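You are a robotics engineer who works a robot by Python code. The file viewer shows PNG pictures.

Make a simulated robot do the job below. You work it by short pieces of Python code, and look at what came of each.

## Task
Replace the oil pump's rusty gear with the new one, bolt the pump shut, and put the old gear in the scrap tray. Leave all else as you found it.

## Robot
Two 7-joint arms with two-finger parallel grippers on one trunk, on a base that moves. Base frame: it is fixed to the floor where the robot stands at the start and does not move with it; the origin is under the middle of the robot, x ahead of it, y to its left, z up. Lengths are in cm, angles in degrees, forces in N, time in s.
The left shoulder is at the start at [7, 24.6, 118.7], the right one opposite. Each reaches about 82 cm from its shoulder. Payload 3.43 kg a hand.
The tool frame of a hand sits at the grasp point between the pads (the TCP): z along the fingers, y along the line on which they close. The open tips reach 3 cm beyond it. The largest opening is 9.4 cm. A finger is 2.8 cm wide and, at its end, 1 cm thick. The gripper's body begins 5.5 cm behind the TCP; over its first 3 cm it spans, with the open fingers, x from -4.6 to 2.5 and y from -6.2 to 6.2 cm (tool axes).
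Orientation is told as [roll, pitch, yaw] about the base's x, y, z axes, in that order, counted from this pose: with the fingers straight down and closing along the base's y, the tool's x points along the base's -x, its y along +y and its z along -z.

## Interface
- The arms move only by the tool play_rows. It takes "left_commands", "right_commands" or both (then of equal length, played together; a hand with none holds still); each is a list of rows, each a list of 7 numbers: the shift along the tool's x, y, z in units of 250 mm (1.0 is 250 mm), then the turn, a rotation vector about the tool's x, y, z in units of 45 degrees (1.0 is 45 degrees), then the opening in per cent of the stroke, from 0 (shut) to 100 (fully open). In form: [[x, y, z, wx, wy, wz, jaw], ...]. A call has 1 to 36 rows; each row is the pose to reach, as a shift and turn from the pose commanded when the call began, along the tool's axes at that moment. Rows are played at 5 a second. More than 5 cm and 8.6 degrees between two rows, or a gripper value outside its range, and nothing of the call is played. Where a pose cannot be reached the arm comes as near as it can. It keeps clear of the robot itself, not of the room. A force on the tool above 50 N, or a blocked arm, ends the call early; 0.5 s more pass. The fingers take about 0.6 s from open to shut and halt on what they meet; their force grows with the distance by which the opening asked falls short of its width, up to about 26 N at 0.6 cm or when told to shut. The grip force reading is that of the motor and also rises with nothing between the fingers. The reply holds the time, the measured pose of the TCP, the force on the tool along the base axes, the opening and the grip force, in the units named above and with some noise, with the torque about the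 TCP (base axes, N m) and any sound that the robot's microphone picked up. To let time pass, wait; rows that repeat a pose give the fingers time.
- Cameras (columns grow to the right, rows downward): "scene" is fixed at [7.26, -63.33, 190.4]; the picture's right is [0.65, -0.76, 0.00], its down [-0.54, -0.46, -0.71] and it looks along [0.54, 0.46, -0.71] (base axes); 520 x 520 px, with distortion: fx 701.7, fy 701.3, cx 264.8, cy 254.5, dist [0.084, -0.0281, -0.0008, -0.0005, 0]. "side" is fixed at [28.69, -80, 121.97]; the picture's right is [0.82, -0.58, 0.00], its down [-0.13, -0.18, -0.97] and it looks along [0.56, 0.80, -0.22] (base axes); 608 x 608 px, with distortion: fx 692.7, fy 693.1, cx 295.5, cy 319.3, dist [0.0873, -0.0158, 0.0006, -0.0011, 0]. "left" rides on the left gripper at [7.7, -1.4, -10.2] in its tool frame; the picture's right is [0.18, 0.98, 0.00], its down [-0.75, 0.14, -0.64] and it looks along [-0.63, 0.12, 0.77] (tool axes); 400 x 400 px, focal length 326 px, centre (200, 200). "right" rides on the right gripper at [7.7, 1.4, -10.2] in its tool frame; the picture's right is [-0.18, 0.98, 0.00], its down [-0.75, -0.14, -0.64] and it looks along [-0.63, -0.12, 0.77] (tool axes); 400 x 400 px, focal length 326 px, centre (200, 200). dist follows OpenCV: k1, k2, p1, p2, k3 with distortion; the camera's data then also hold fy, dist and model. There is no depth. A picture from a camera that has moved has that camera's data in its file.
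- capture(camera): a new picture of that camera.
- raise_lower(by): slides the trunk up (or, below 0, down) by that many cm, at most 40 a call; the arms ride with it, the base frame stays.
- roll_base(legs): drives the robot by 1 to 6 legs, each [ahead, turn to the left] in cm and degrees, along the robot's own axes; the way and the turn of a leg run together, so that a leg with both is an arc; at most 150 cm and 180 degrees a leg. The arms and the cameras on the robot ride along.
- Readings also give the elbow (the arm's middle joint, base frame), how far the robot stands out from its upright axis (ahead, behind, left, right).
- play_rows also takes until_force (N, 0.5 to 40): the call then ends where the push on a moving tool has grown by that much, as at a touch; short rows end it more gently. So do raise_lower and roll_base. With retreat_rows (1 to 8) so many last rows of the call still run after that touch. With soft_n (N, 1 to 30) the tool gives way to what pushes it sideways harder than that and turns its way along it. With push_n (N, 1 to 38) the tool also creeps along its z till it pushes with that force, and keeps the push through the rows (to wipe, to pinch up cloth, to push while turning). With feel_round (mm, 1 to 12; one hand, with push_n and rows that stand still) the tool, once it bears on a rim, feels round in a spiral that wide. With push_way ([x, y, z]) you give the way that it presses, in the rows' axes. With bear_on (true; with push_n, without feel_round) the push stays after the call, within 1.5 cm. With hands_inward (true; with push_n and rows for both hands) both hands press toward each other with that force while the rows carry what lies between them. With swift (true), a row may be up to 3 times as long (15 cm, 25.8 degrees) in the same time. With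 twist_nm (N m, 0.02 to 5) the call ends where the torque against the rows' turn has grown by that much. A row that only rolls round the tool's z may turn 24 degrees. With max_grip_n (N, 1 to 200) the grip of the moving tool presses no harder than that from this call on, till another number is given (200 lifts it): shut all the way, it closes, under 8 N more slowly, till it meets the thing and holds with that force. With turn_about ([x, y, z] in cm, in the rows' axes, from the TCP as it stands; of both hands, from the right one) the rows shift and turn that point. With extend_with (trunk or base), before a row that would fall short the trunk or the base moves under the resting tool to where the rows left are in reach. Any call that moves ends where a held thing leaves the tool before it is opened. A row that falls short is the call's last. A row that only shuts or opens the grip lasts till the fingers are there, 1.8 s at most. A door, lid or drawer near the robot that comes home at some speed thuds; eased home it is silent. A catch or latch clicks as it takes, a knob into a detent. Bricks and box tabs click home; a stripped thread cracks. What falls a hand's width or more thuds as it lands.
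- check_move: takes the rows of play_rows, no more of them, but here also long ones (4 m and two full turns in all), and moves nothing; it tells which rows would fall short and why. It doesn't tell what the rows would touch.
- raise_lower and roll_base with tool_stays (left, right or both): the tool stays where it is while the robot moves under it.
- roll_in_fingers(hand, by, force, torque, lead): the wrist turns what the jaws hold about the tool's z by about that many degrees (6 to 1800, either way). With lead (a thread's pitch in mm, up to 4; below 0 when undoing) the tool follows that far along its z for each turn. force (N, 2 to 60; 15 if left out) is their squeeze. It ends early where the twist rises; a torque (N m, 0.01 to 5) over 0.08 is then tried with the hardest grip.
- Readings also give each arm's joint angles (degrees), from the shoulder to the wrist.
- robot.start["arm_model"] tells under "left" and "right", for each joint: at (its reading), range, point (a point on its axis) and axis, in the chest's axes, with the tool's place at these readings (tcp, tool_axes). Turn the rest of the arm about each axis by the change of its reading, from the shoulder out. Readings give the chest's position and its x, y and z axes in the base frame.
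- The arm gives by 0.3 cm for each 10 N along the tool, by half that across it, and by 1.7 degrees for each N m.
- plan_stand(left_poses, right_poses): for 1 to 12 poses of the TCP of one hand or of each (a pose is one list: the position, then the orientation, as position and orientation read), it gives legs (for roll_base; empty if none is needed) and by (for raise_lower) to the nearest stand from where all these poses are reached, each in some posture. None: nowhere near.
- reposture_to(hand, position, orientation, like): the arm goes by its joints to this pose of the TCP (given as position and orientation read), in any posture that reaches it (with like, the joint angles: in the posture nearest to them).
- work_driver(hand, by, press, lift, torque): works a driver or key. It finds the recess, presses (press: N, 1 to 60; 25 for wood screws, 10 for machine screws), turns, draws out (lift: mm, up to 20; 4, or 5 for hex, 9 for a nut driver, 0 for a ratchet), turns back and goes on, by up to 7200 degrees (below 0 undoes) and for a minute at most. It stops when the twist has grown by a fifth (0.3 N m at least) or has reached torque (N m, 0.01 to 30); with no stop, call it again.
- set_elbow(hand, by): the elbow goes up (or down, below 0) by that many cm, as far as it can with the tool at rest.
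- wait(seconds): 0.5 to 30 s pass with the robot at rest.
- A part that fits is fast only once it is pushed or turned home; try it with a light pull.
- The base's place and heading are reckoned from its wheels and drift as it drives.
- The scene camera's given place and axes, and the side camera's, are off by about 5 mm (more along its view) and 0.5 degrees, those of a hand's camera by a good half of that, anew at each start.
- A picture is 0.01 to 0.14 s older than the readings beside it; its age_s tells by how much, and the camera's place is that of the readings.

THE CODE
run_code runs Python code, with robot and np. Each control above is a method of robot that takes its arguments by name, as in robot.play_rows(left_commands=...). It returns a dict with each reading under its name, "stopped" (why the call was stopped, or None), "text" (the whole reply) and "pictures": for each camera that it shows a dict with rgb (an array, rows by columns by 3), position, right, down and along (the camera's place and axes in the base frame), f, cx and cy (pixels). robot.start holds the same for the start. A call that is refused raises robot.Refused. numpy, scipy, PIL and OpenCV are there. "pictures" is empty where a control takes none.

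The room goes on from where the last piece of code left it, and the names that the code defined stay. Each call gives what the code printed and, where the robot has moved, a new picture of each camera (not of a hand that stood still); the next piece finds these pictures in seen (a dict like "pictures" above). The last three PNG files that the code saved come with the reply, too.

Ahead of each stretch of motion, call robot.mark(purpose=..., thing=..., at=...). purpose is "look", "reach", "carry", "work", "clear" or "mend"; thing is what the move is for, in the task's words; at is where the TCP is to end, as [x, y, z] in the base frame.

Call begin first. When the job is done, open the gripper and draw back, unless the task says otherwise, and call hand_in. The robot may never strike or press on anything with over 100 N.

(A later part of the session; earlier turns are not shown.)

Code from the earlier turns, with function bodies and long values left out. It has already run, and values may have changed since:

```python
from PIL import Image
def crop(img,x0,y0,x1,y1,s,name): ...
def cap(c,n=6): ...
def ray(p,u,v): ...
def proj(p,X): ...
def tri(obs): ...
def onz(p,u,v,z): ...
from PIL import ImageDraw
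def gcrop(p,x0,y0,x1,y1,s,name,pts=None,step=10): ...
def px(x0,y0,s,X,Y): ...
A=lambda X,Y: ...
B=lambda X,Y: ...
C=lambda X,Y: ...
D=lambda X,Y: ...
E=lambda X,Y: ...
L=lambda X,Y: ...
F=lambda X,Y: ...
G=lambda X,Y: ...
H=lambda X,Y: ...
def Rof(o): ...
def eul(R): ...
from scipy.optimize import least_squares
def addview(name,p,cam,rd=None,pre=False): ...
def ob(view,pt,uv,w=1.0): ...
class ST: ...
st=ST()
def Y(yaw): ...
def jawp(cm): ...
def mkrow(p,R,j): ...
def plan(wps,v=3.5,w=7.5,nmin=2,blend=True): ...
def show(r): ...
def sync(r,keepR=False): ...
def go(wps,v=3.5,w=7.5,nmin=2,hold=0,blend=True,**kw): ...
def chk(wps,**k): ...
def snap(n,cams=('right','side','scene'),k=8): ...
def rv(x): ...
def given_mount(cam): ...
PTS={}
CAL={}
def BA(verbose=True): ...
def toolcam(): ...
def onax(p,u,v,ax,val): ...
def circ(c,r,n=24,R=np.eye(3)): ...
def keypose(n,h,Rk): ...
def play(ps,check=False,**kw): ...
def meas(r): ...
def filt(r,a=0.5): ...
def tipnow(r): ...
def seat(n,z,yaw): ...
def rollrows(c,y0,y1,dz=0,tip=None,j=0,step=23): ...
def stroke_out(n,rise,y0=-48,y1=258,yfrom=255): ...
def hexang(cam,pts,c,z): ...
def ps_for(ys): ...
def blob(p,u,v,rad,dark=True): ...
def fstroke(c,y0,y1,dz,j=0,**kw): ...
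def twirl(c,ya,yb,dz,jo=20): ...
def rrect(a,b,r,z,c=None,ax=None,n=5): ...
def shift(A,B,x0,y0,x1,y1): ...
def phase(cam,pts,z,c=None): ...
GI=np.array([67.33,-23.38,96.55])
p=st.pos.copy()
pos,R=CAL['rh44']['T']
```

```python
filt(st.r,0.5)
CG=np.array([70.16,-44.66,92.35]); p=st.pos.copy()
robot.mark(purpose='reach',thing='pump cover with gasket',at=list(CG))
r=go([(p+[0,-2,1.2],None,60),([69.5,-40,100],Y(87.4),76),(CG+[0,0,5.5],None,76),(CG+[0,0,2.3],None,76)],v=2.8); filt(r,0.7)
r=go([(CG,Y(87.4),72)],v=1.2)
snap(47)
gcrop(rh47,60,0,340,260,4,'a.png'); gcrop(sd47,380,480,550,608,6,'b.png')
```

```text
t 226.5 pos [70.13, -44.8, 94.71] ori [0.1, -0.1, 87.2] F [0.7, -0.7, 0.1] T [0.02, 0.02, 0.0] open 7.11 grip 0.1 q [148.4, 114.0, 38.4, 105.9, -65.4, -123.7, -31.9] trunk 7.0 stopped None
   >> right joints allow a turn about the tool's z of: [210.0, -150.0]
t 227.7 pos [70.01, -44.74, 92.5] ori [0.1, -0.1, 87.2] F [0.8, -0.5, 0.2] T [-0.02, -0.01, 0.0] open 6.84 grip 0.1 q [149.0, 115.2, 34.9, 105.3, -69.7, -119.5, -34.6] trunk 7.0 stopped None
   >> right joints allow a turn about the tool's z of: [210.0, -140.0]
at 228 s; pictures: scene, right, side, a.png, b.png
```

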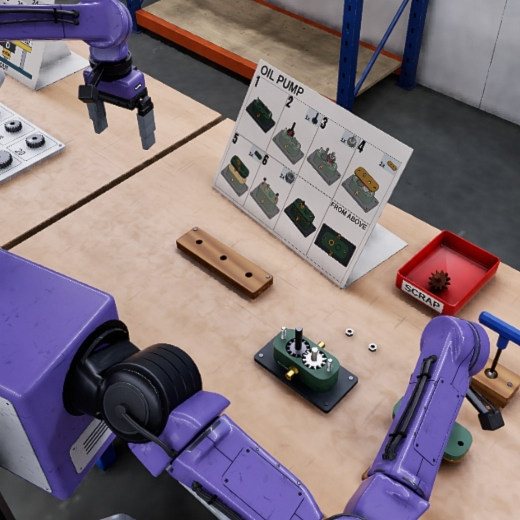

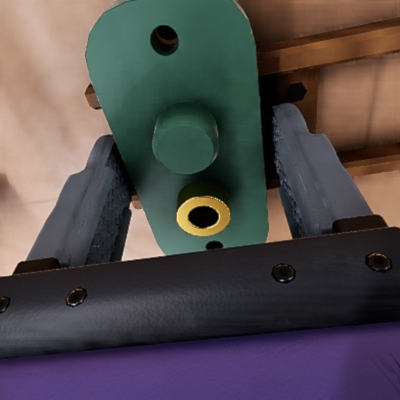

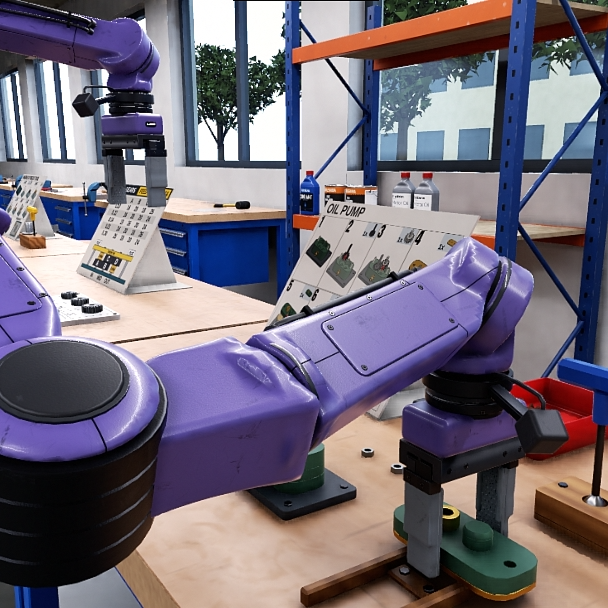

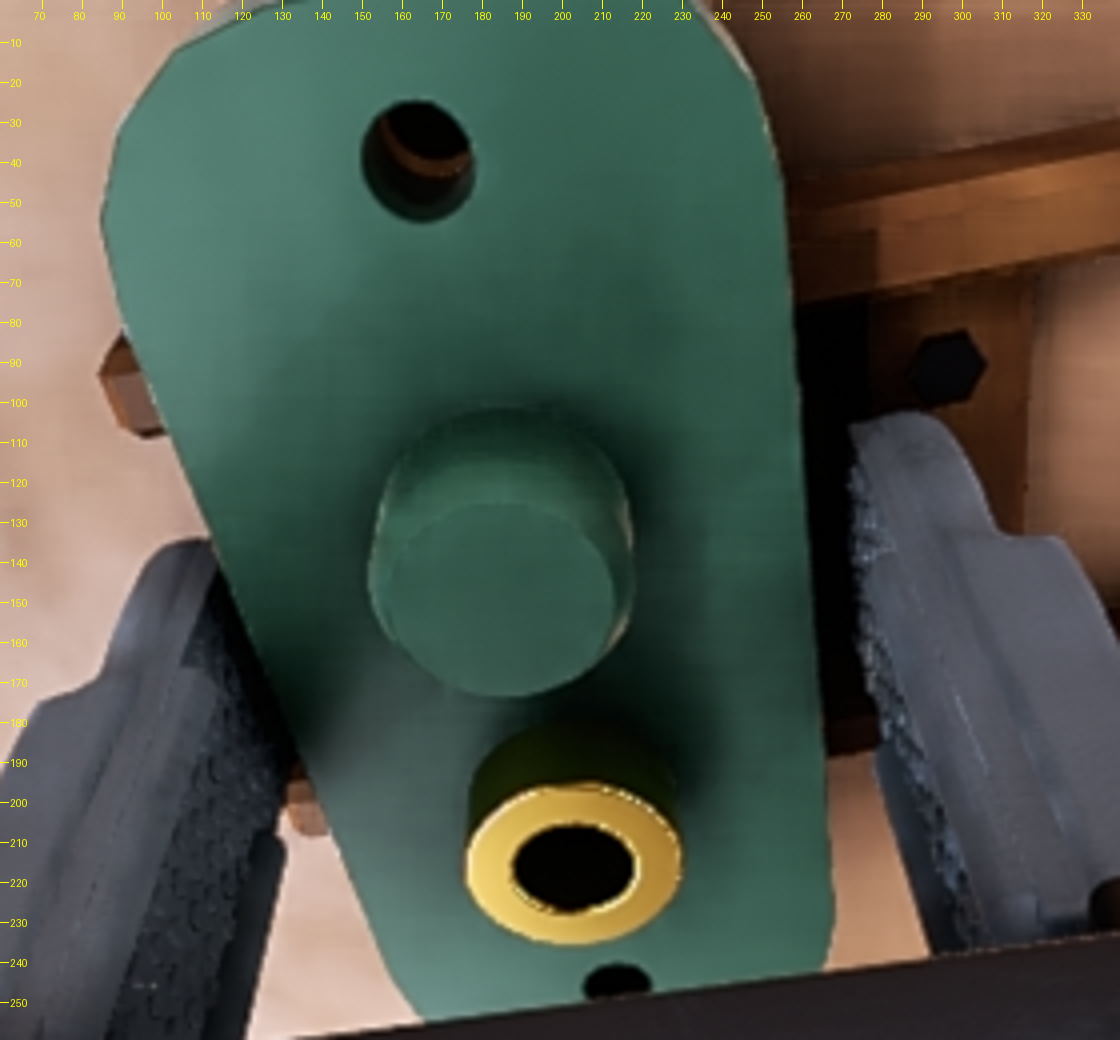

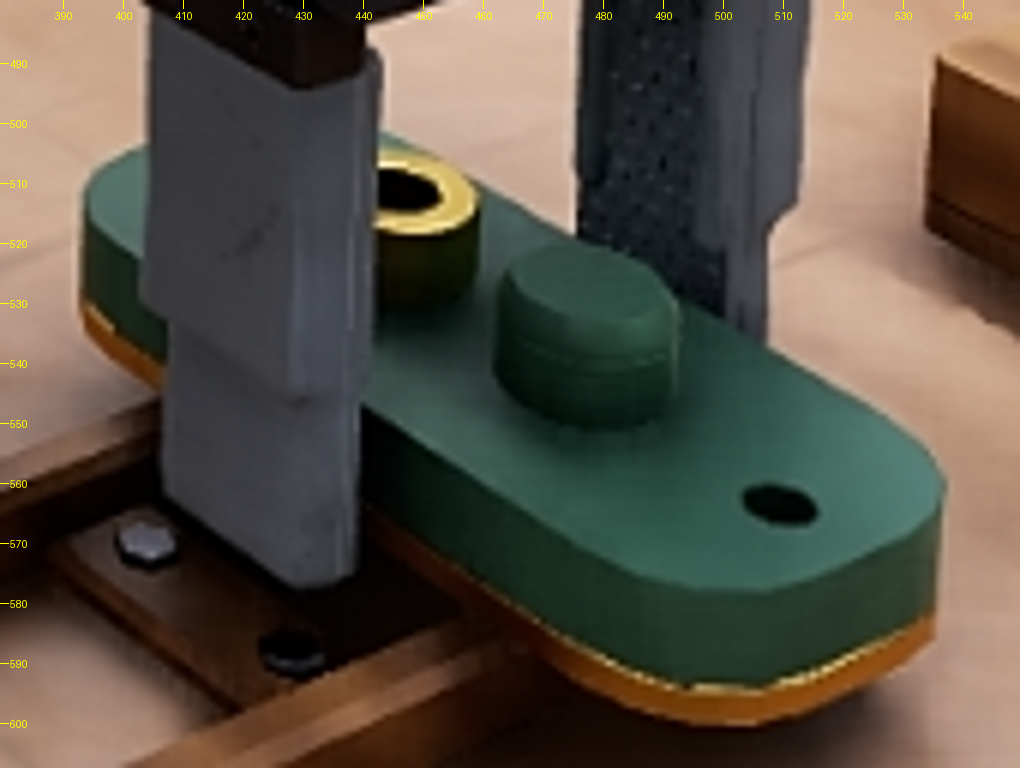

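```python
filt(st.r,0.7)
r=play([(CG,Y(87.4),68),(CG,Y(87.4),0),(CG,Y(87.4),0)]); CGr=meas(r)
robot.mark(purpose='carry',thing='pump cover with gasket',at=[67.38,-21.54,96.05])
filt(r,0.5)
r=go([(CG+[0,0,1.2],None,0)],v=1.0)
snap(48)
gcrop(rh48,60,0,340,260,4,'a.png'); gcrop(sd48,380,470,550,598,6,'b.png')
```

```text
t 228.5 pos [70.24, -44.52, 92.36] ori [-0.1, 0.2, 87.7] F [0.0, -2.2, 2.3] T [-0.2, 0.29, 0.1] open 5.82 grip 26.0 q [149.2, 115.0, 34.5, 105.4, -70.1, -119.1, -35.0] trunk 7.0 stopped None
   >> right_mean force: [-1.1, -3.04, 2.98]
   >> right joints allow a turn about the tool's z of: [210.0, -140.0]
t 229.7 pos [70.29, -44.71, 93.3] ori [0.1, 0.1, 87.8] F [-0.3, 0.0, -8.5] T [0.0, 0.0, -0.04] open 5.82 grip 25.8 q [148.0, 114.2, 36.7, 105.9, -68.0, -120.6, -33.8] trunk 7.0 stopped None
   >> right joints allow a turn about the tool's z of: [210.0, -150.0]
at 230 s; pictures: scene, right, side, a.png, b.png
```

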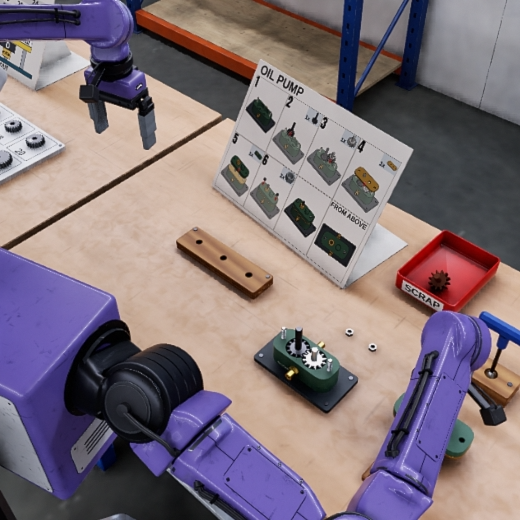

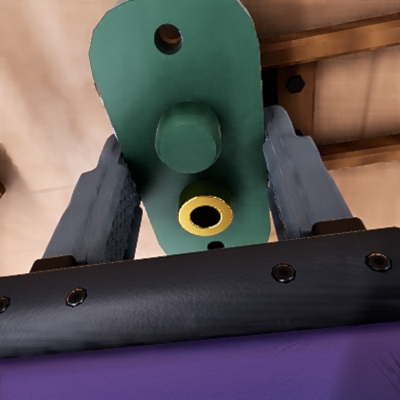

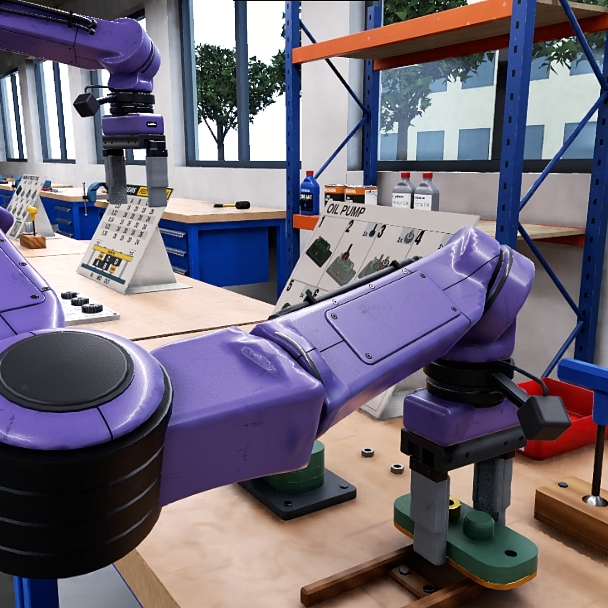

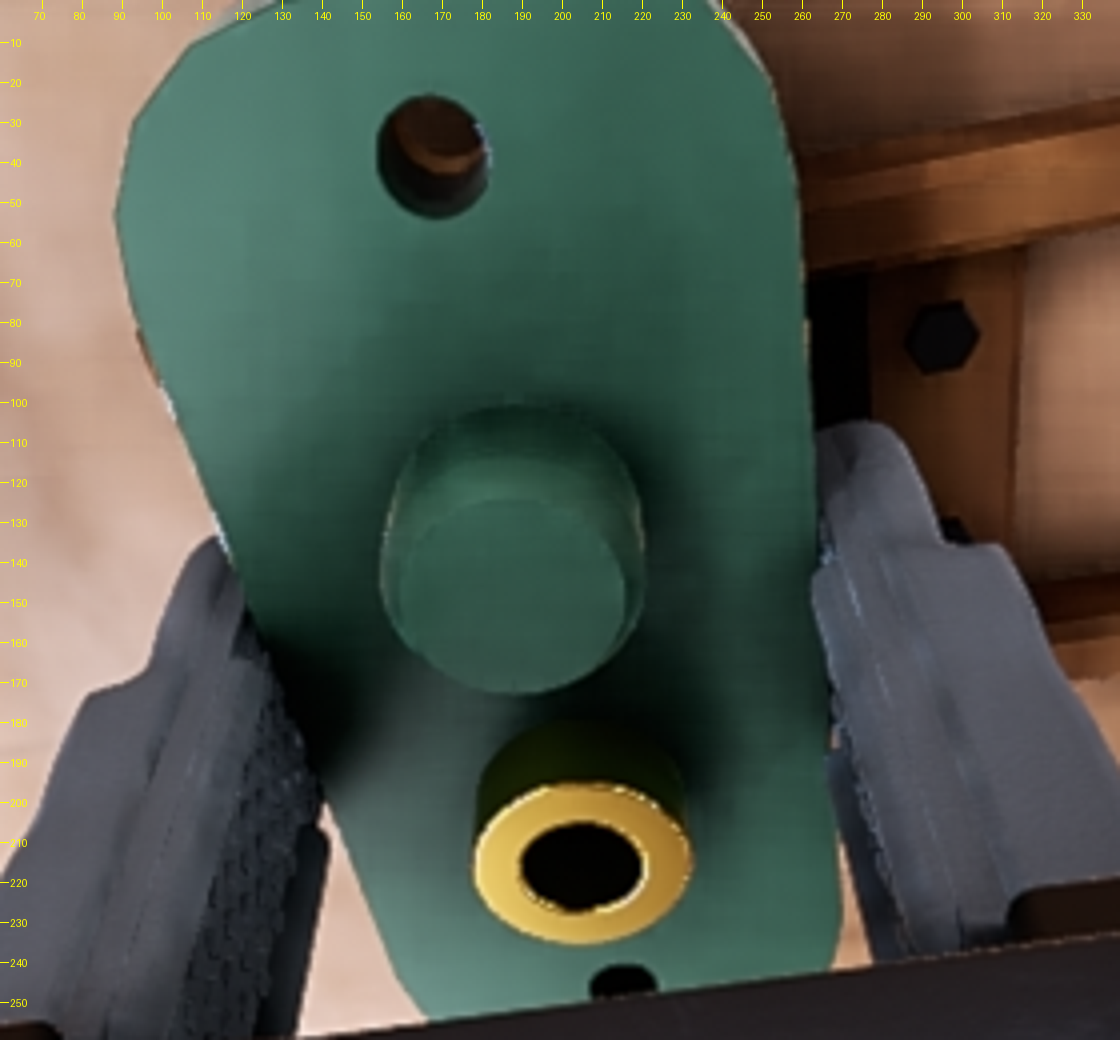

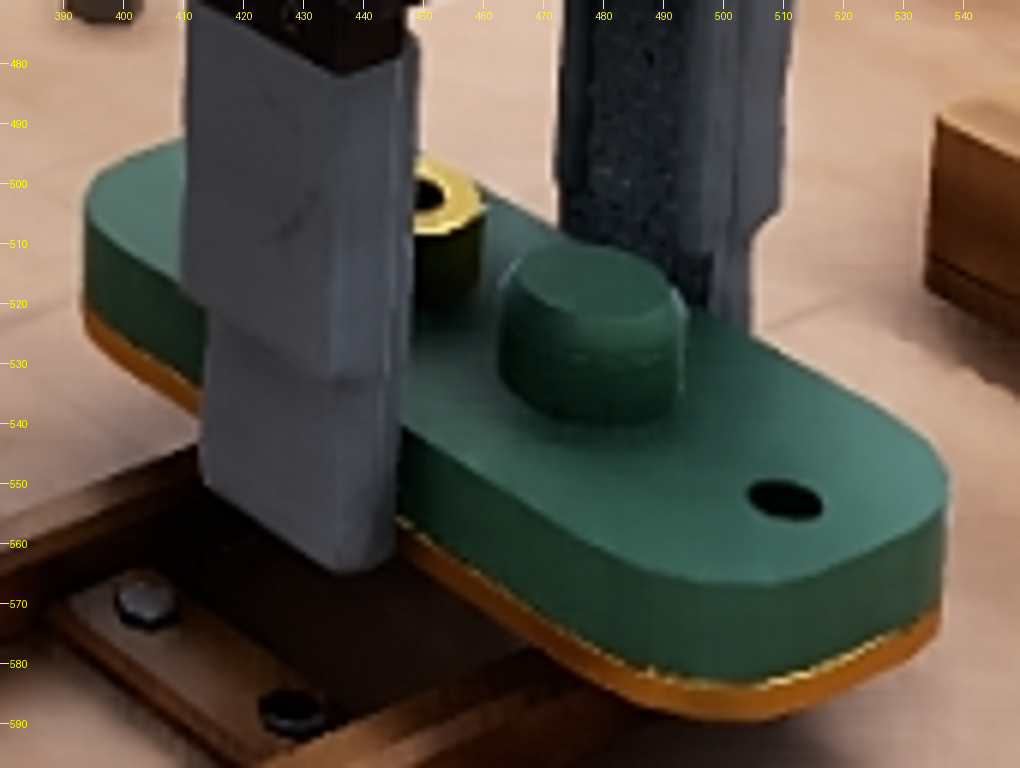

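```python
tc=toolcam()
def inhand(hole,bush):
    def f(q):
        X=np.array([[5.1,0,0],[-1.8,0,-1.15]])@rv([0,0,q[3]]).T+q[:3]
        return (proj(tc,X)-np.array([hole,bush])).ravel()
    return least_squares(f,[0,0,1.5,0]).x
print(inhand(px(0,0,3,508,110),px(0,0,3,617,626)).round(2))
q=inhand(px(60,0,4,434,157),px(60,0,4,583,863)); print(q.round(2))
CEN=(PTS['studR']+PTS['studL'])/2; print(CEN,PTS['shaft'])
filt(st.r,0.6); p=st.pos.copy()
YC=87.5+q[3]; CT=np.r_[(CEN-Y(YC)@[q[0],q[1],0])[:2],94.8+q[2]]; print(CT,YC)
r=go([(p+[0,0,6],None,0),([69.3,-38,103.3],Y(YC),0),(CT+[0.2,-2,7.3],None,0),(CT+[0,0,7],None,0),(CT+[0,0,5.7],None,0)],v=2.0)
snap(49)
gcrop(rh49,60,0,340,260,4,'a.png'); gcrop(sd49,220,310,340,470,6,'b.png')
```

```text
[ 0.06  0.01  1.69 -0.15]
[ 0.1   0.01  1.18 -0.01]
[ 67.39193242 -21.53739744  95.55522052] [ 67.48839636 -19.75033883  98.03281691]
[ 67.41005907 -21.43735158  95.9846925 ] 87.48628191709595
t 234.1 pos [67.74, -21.37, 101.63] ori [0.1, 0.1, 87.8] F [-0.7, 0.0, -9.2] T [-0.02, 0.01, 0.01] open 5.82 grip 25.8 q [135.2, 79.4, 45.8, 128.6, -51.3, -103.8, 2.6] trunk 7.0 stopped None
   >> right joints allow a turn about the tool's z of: [270.0, -170.0]
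at 234 s; pictures: scene, right, side, a.png, b.png
```

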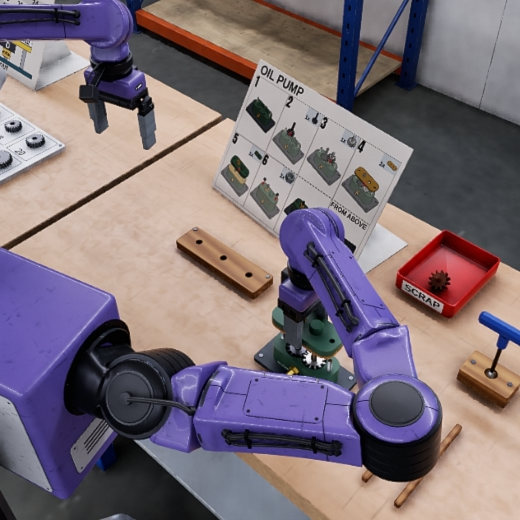

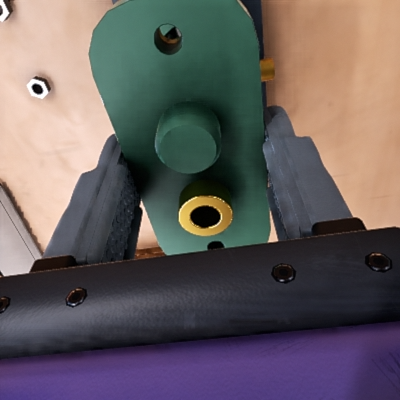

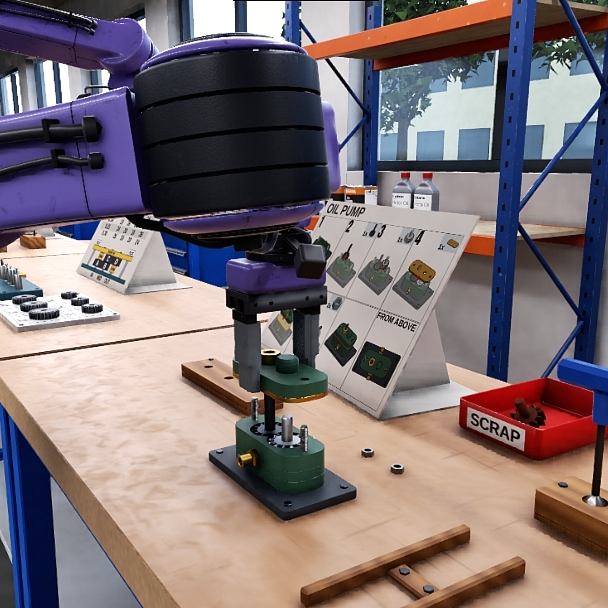

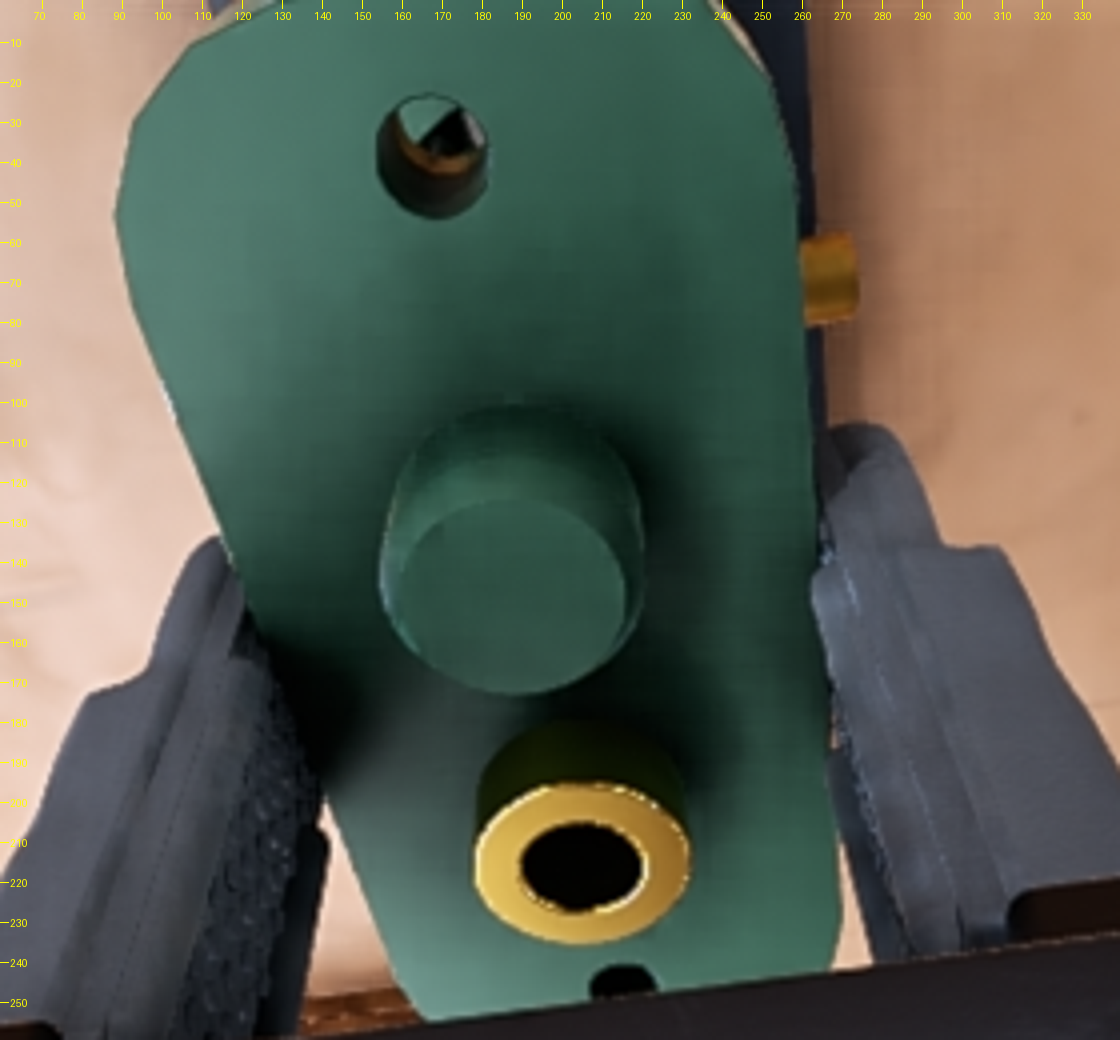

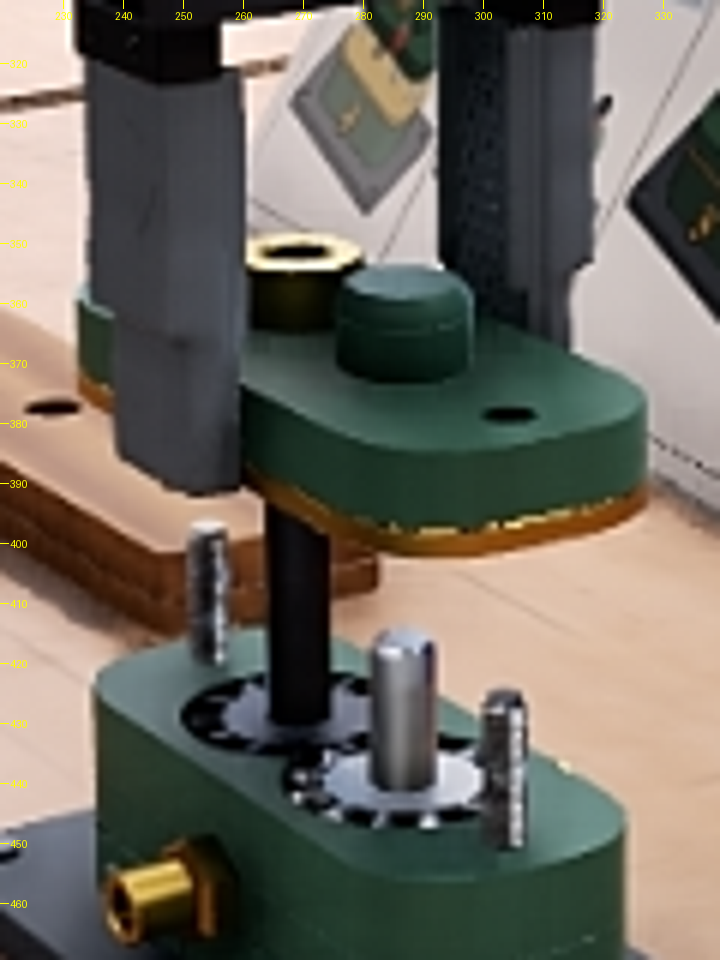

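```python
BA(False)
out=[]
for n in ['rh31','rh34','rh37','rh39','rh46','rh49','sd49','sc41']:
    c=CAL[n]; u,v=proj(c,[79.1,-22.97,88.65])[0]; x0,y0=int(u)-16,int(v)-16
    print(n,x0,y0,round(u,1),round(v,1))
    im=Image.fromarray(c['rgb']).crop((x0,y0,x0+32,y0+32)).resize((320,320),Image.BICUBIC); d=ImageDraw.Draw(im)
    for uu,vv in proj(c,circ([79.1,-22.97,88.65],0.4,12)):
        X=(uu-x0+.5)*10;Yy=(vv-y0+.5)*10; d.ellipse([X-1.5,Yy-1.5,X+1.5,Yy+1.5],fill=(255,0,255))
    out.append(np.array(im))
Image.fromarray(np.vstack([np.hstack(out[:4]),np.hstack(out[4:])])).save('a.png')
for n in('rh34','rh49'): print(CAL[n]['T'][0],eul(CAL[n]['T'][1]))
```

```text
rh31 181 137 197.6 153.7
rh34 21 71 37.2 87.2
rh37 23 110 39.1 126.1
rh39 29 100 45.1 116.5
rh46 23 105 39.2 121.5
rh49 21 71 37.9 87.5
sd49 351 432 367.8 448.8
sc41 333 314 349.5 330.9
[ 67.37646773 -21.45697819 102.02982291] [ 9.77438490e-02 -8.08015182e-02  8.74054723e+01]
[ 67.65087366 -21.39771657 101.56733568] [4.74152735e-02 1.07798805e-01 8.77432782e+01]
at 234 s; pictures: a.png
```

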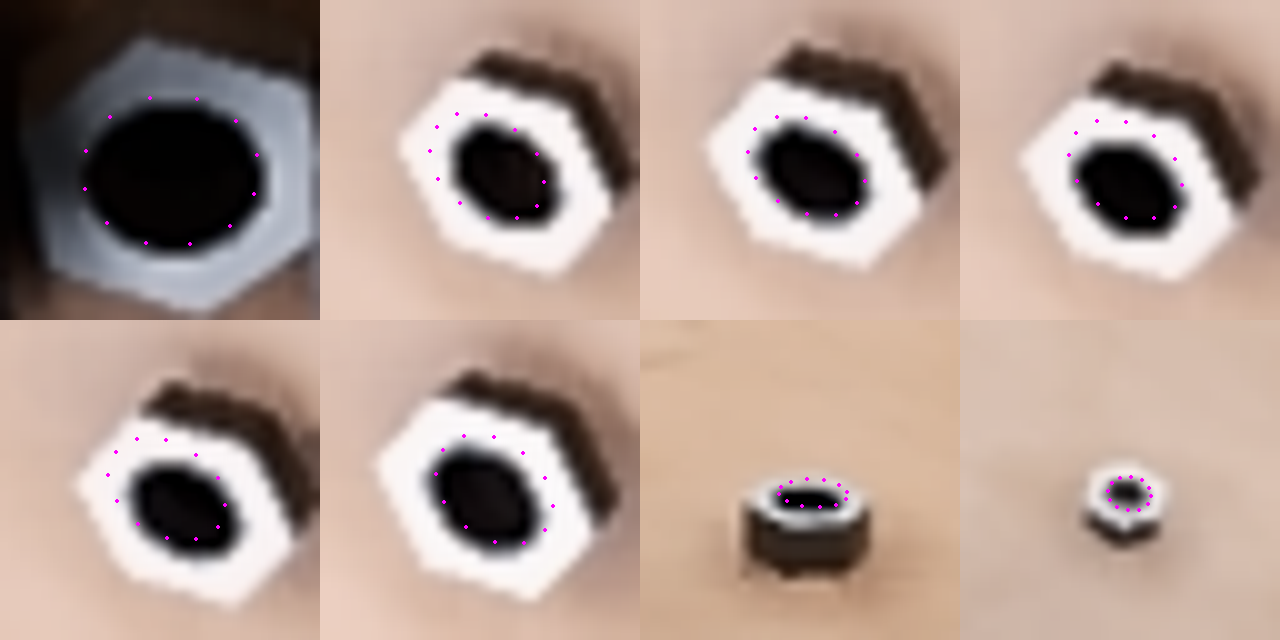

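```python
for n,x0,y0,X,Yy in [('rh31',181,137,176,178),('rh34',21,71,186,175),('rh37',23,110,173,172),('rh39',29,100,168,190),('rh46',23,105,185,191),('rh49',21,71,164,177),('sd49',351,432,168,179)]: ob(n,'tnutL',px(x0,y0,10,X,Yy))
ob('rh39','studR',px(120,40,5,333,102));ob('rh39','scr_nl',px(120,40,5,697,699),.7);ob('rh46','studR',px(120,40,5,331,123));ob('rh46','studL',px(120,40,5,496,938),.7)
BA(False); print(PTS['tnutL'])
for n in('rh34','rh49'): print(CAL[n]['T'][0],eul(CAL[n]['T'][1]))
pos,R=CAL['rh49']['T']
print(proj(CAL['sd49'],pos+R@[5.2,0.01,1.18]),px(220,310,6,510,414))
p4,R4=CAL['rh34']['T']; print(proj(CAL['sd49'],p4+R4@[5.16,0.0,1.69]),px(220,310,6,510,417))
print('aligned',proj(CAL['sd49'],np.r_[PTS['studR'][:2],pos[2]-1.18]))
```

```text
[ 79.13617907 -22.8490502   88.56145331]
[ 67.42627884 -21.4605658  102.05500844] [ 6.65440012e-02 -7.93966875e-02  8.74061974e+01]
[ 67.58602242 -21.34240261 101.5488545 ] [8.04540939e-02 8.63436506e-02 8.77597666e+01]
[[304.55233825 378.80755254]] (304.5, 378.5)
[[303.52196369 379.49986945]] (304.5, 379.0)
aligned [[303.35036659 379.49048789]]
at 234 s; pictures: none, as the robot has not moved
```

```python
st.pos=pos.copy(); st.R=R.copy()
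r=go([(CT+[0,0,5.3],Y(YC),0),(CT+[0,0,-0.3],None,0)],v=0.4,until_force=7)
snap(50)
gcrop(rh50,60,0,340,260,4,'a.png'); gcrop(sd50,220,310,340,470,6,'b.png')
```

```text
t 236.9 pos [67.39, -21.39, 98.4] ori [-0.2, 0.1, 87.5] F [1.4, -0.8, -9.4] T [-0.01, -0.03, 0.0] open 5.82 grip 26.4 q [131.9, 79.7, 43.4, 129.3, -58.3, -98.2, 1.0] trunk 7.0 stopped stopped in row 11 (right hand): the force on the tool changed by as much as was asked; the commanded pose now lies on the row's line, as far along as the tool got
   >> right joints allow a turn about the tool's z of: [280.0, -170.0]
   >> stopped in row 11 (right hand): the force on the tool changed by as much as was asked; the commanded pose now lies on the row's line, as far along as the tool got
at 237 s; pictures: scene, right, side, a.png, b.png
```

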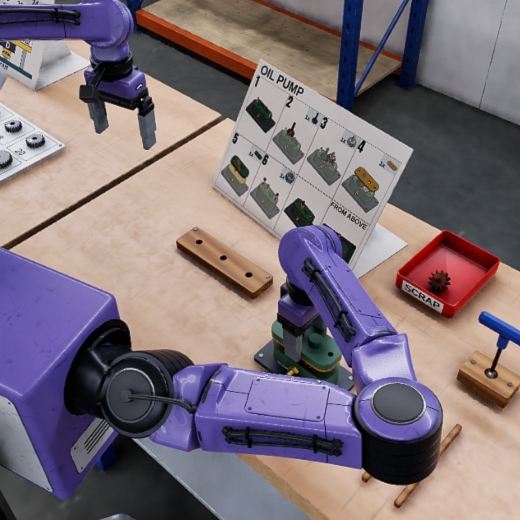

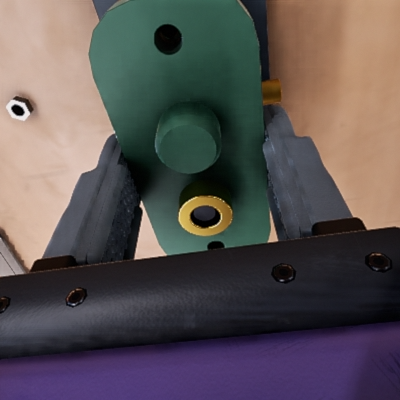

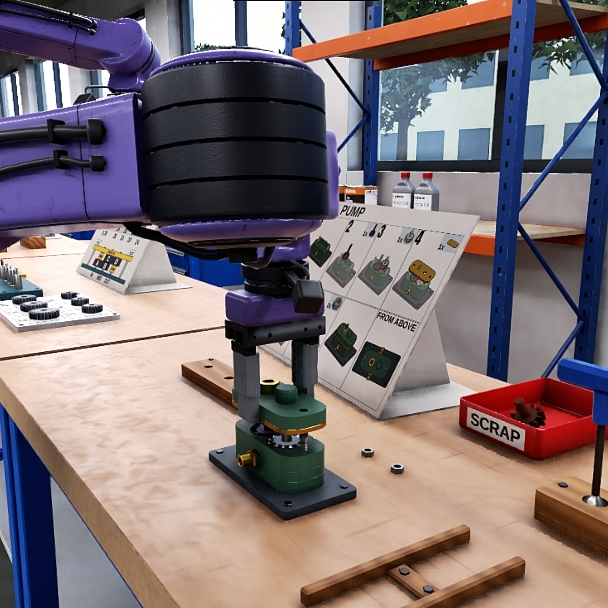

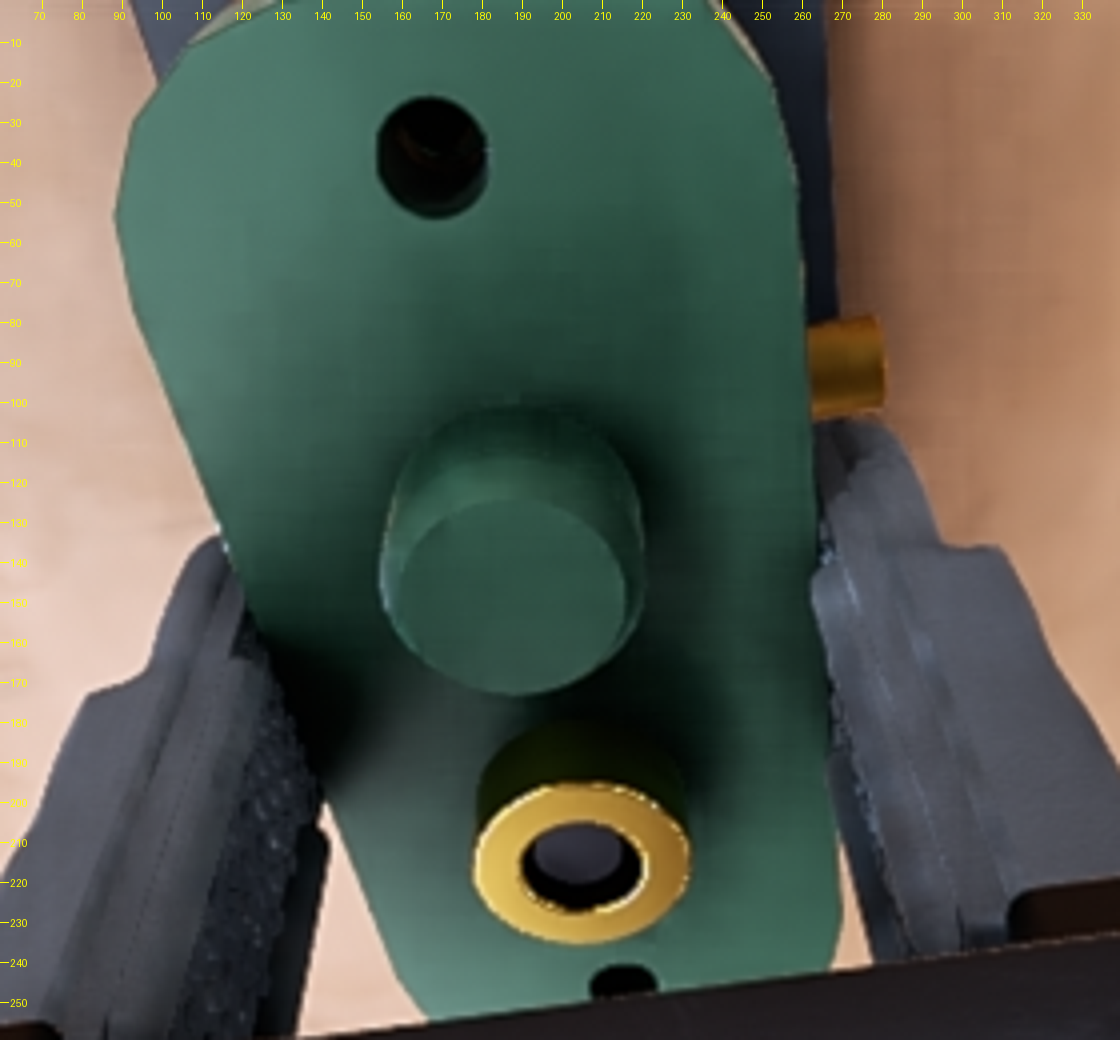

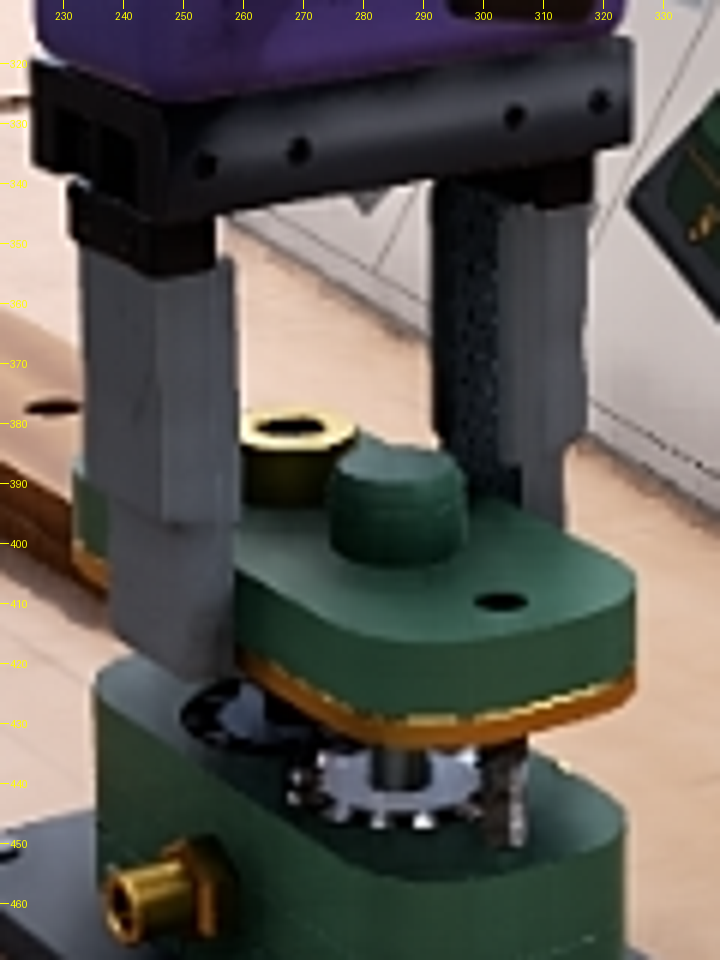

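```python
st.pos[:2]=[67.38,-21.41]; st.R=Y(87.5)
r=go([(CT+[0,0,-0.3],None,0)],v=0.3,until_force=8)
snap(51)
gcrop(rh51,60,0,340,260,4,'a.png'); gcrop(sd51,220,360,340,470,8,'b.png')
```

```text
t 239.4 pos [67.3, -21.34, 95.98] ori [-0.1, 0.1, 87.5] F [1.6, -0.8, -2.9] T [0.01, 0.17, 0.05] open 5.82 grip 25.9 q [128.9, 78.9, 41.7, 128.7, -63.0, -93.3, -0.8] trunk 7.0 stopped None
   >> right joints allow a turn about the tool's z of: [280.0, -170.0]
at 239 s; pictures: scene, right, side, a.png, b.png
```

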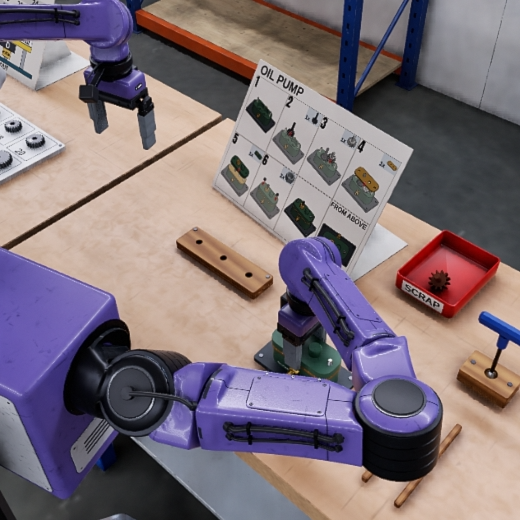

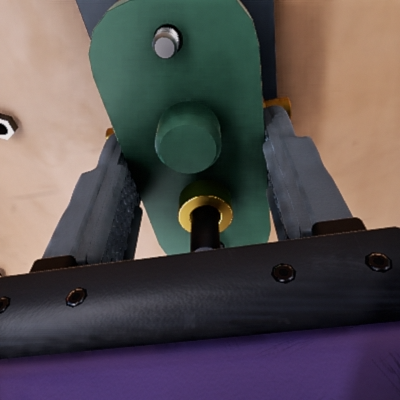

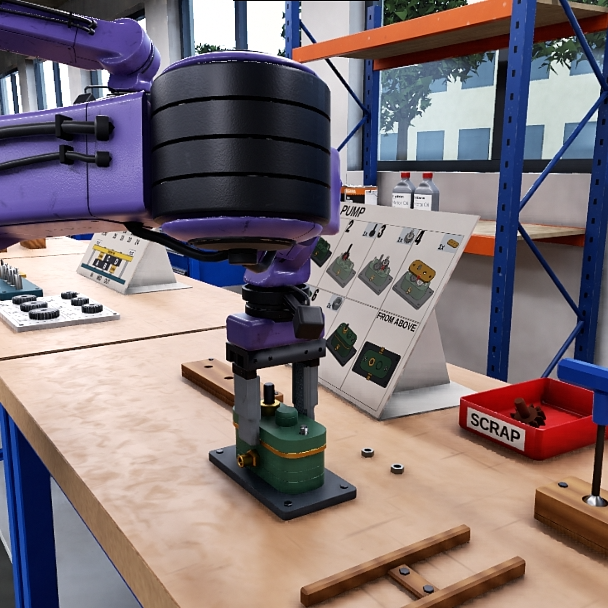

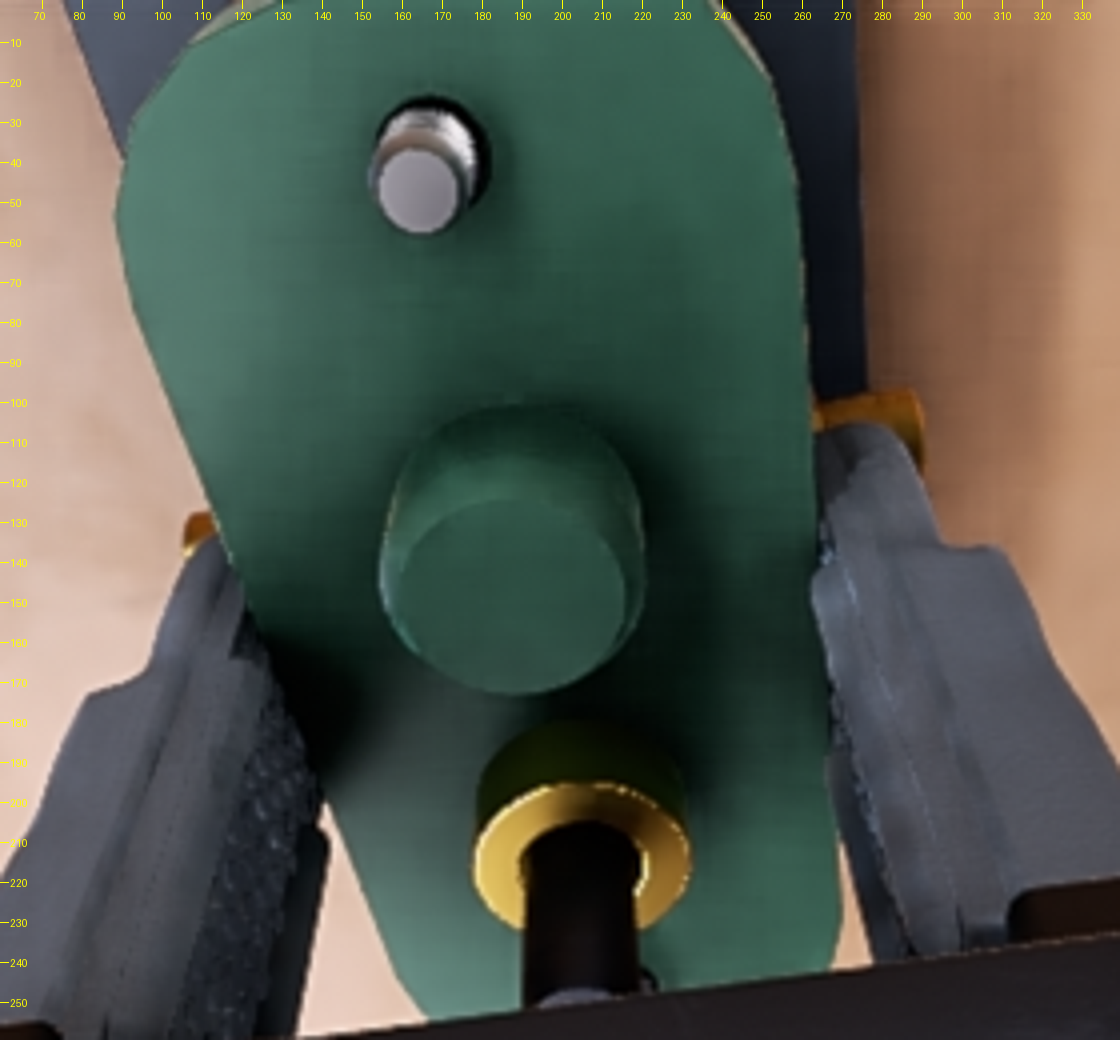

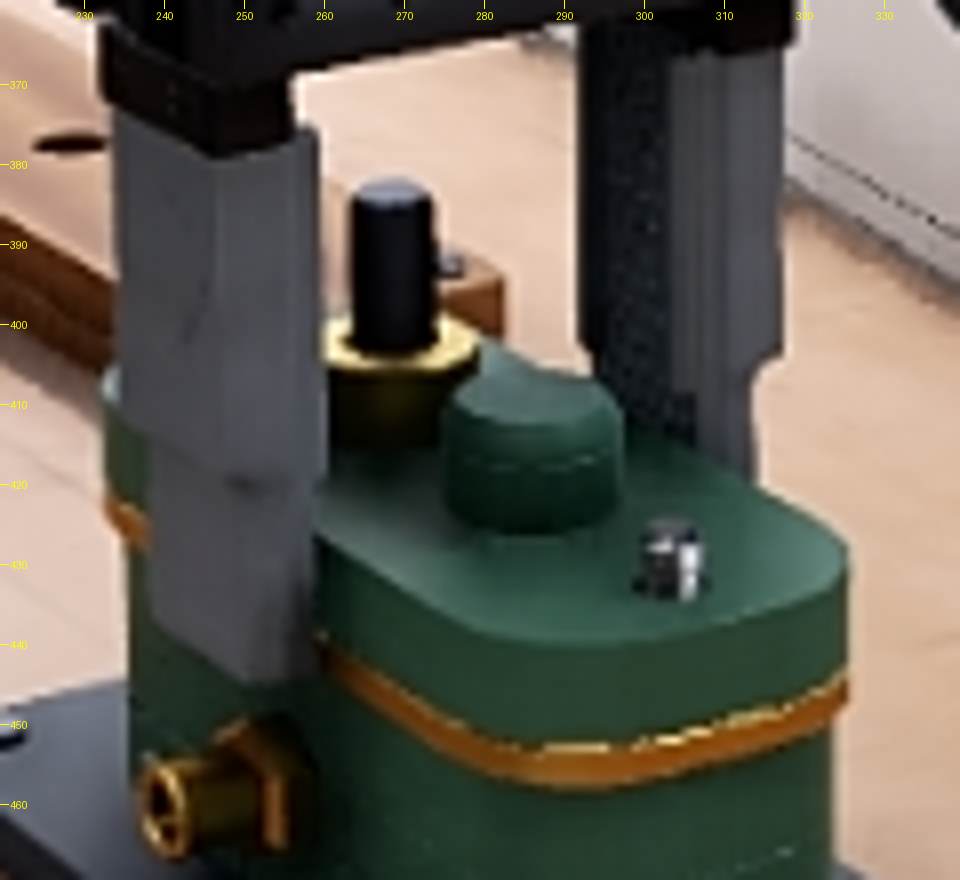

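```python
p=st.pos+[0.1,0,0.05]
robot.mark(purpose='clear',thing='pump cover',at=list(p+[0,0,7]))
r=play([(p,st.R,0),(p,st.R,0),(p,st.R,76)]); filt(r,0.6)
GL=np.array([79.13,-22.9,91.15]); p=st.pos.copy()
robot.mark(purpose='reach',thing='left cover nut',at=list(GL))
r=go([(p+[0,0,6.8],None,76),(GL+[-1.5,0,11],Y(87.6),40),(GL+[0,0,4],None,23),(GL+[0,0,1.3],None,23)],v=2.8)
snap(52)
gcrop(rh52,130,0,270,190,6,'a.png'); gcrop(sd52,220,360,420,490,5,'b.png')
```

```text
t 240.5 pos [67.36, -21.34, 95.73] ori [-0.3, -0.1, 87.1] F [-1.2, 0.0, -0.1] T [0.02, 0.03, 0.0] open 7.2 grip 0.1 q [128.7, 79.0, 41.6, 128.8, -63.6, -92.6, -0.7] trunk 7.0 stopped None
   >> right_mean force: [0.44, -0.24, -0.55]
   >> right joints allow a turn about the tool's z of: [280.0, -170.0]
t 243.3 pos [78.96, -23.03, 92.65] ori [0.0, -0.1, 87.6] F [0.0, -0.3, 0.9] T [-0.03, 0.02, -0.02] open 2.08 grip 0.0 q [115.5, 61.4, 46.4, 100.1, -58.4, -79.9, -20.8] trunk 7.0 stopped None
   >> right joints allow a turn about the tool's z of: [280.0, -150.0]
at 243 s; pictures: scene, right, side, a.png, b.png
```

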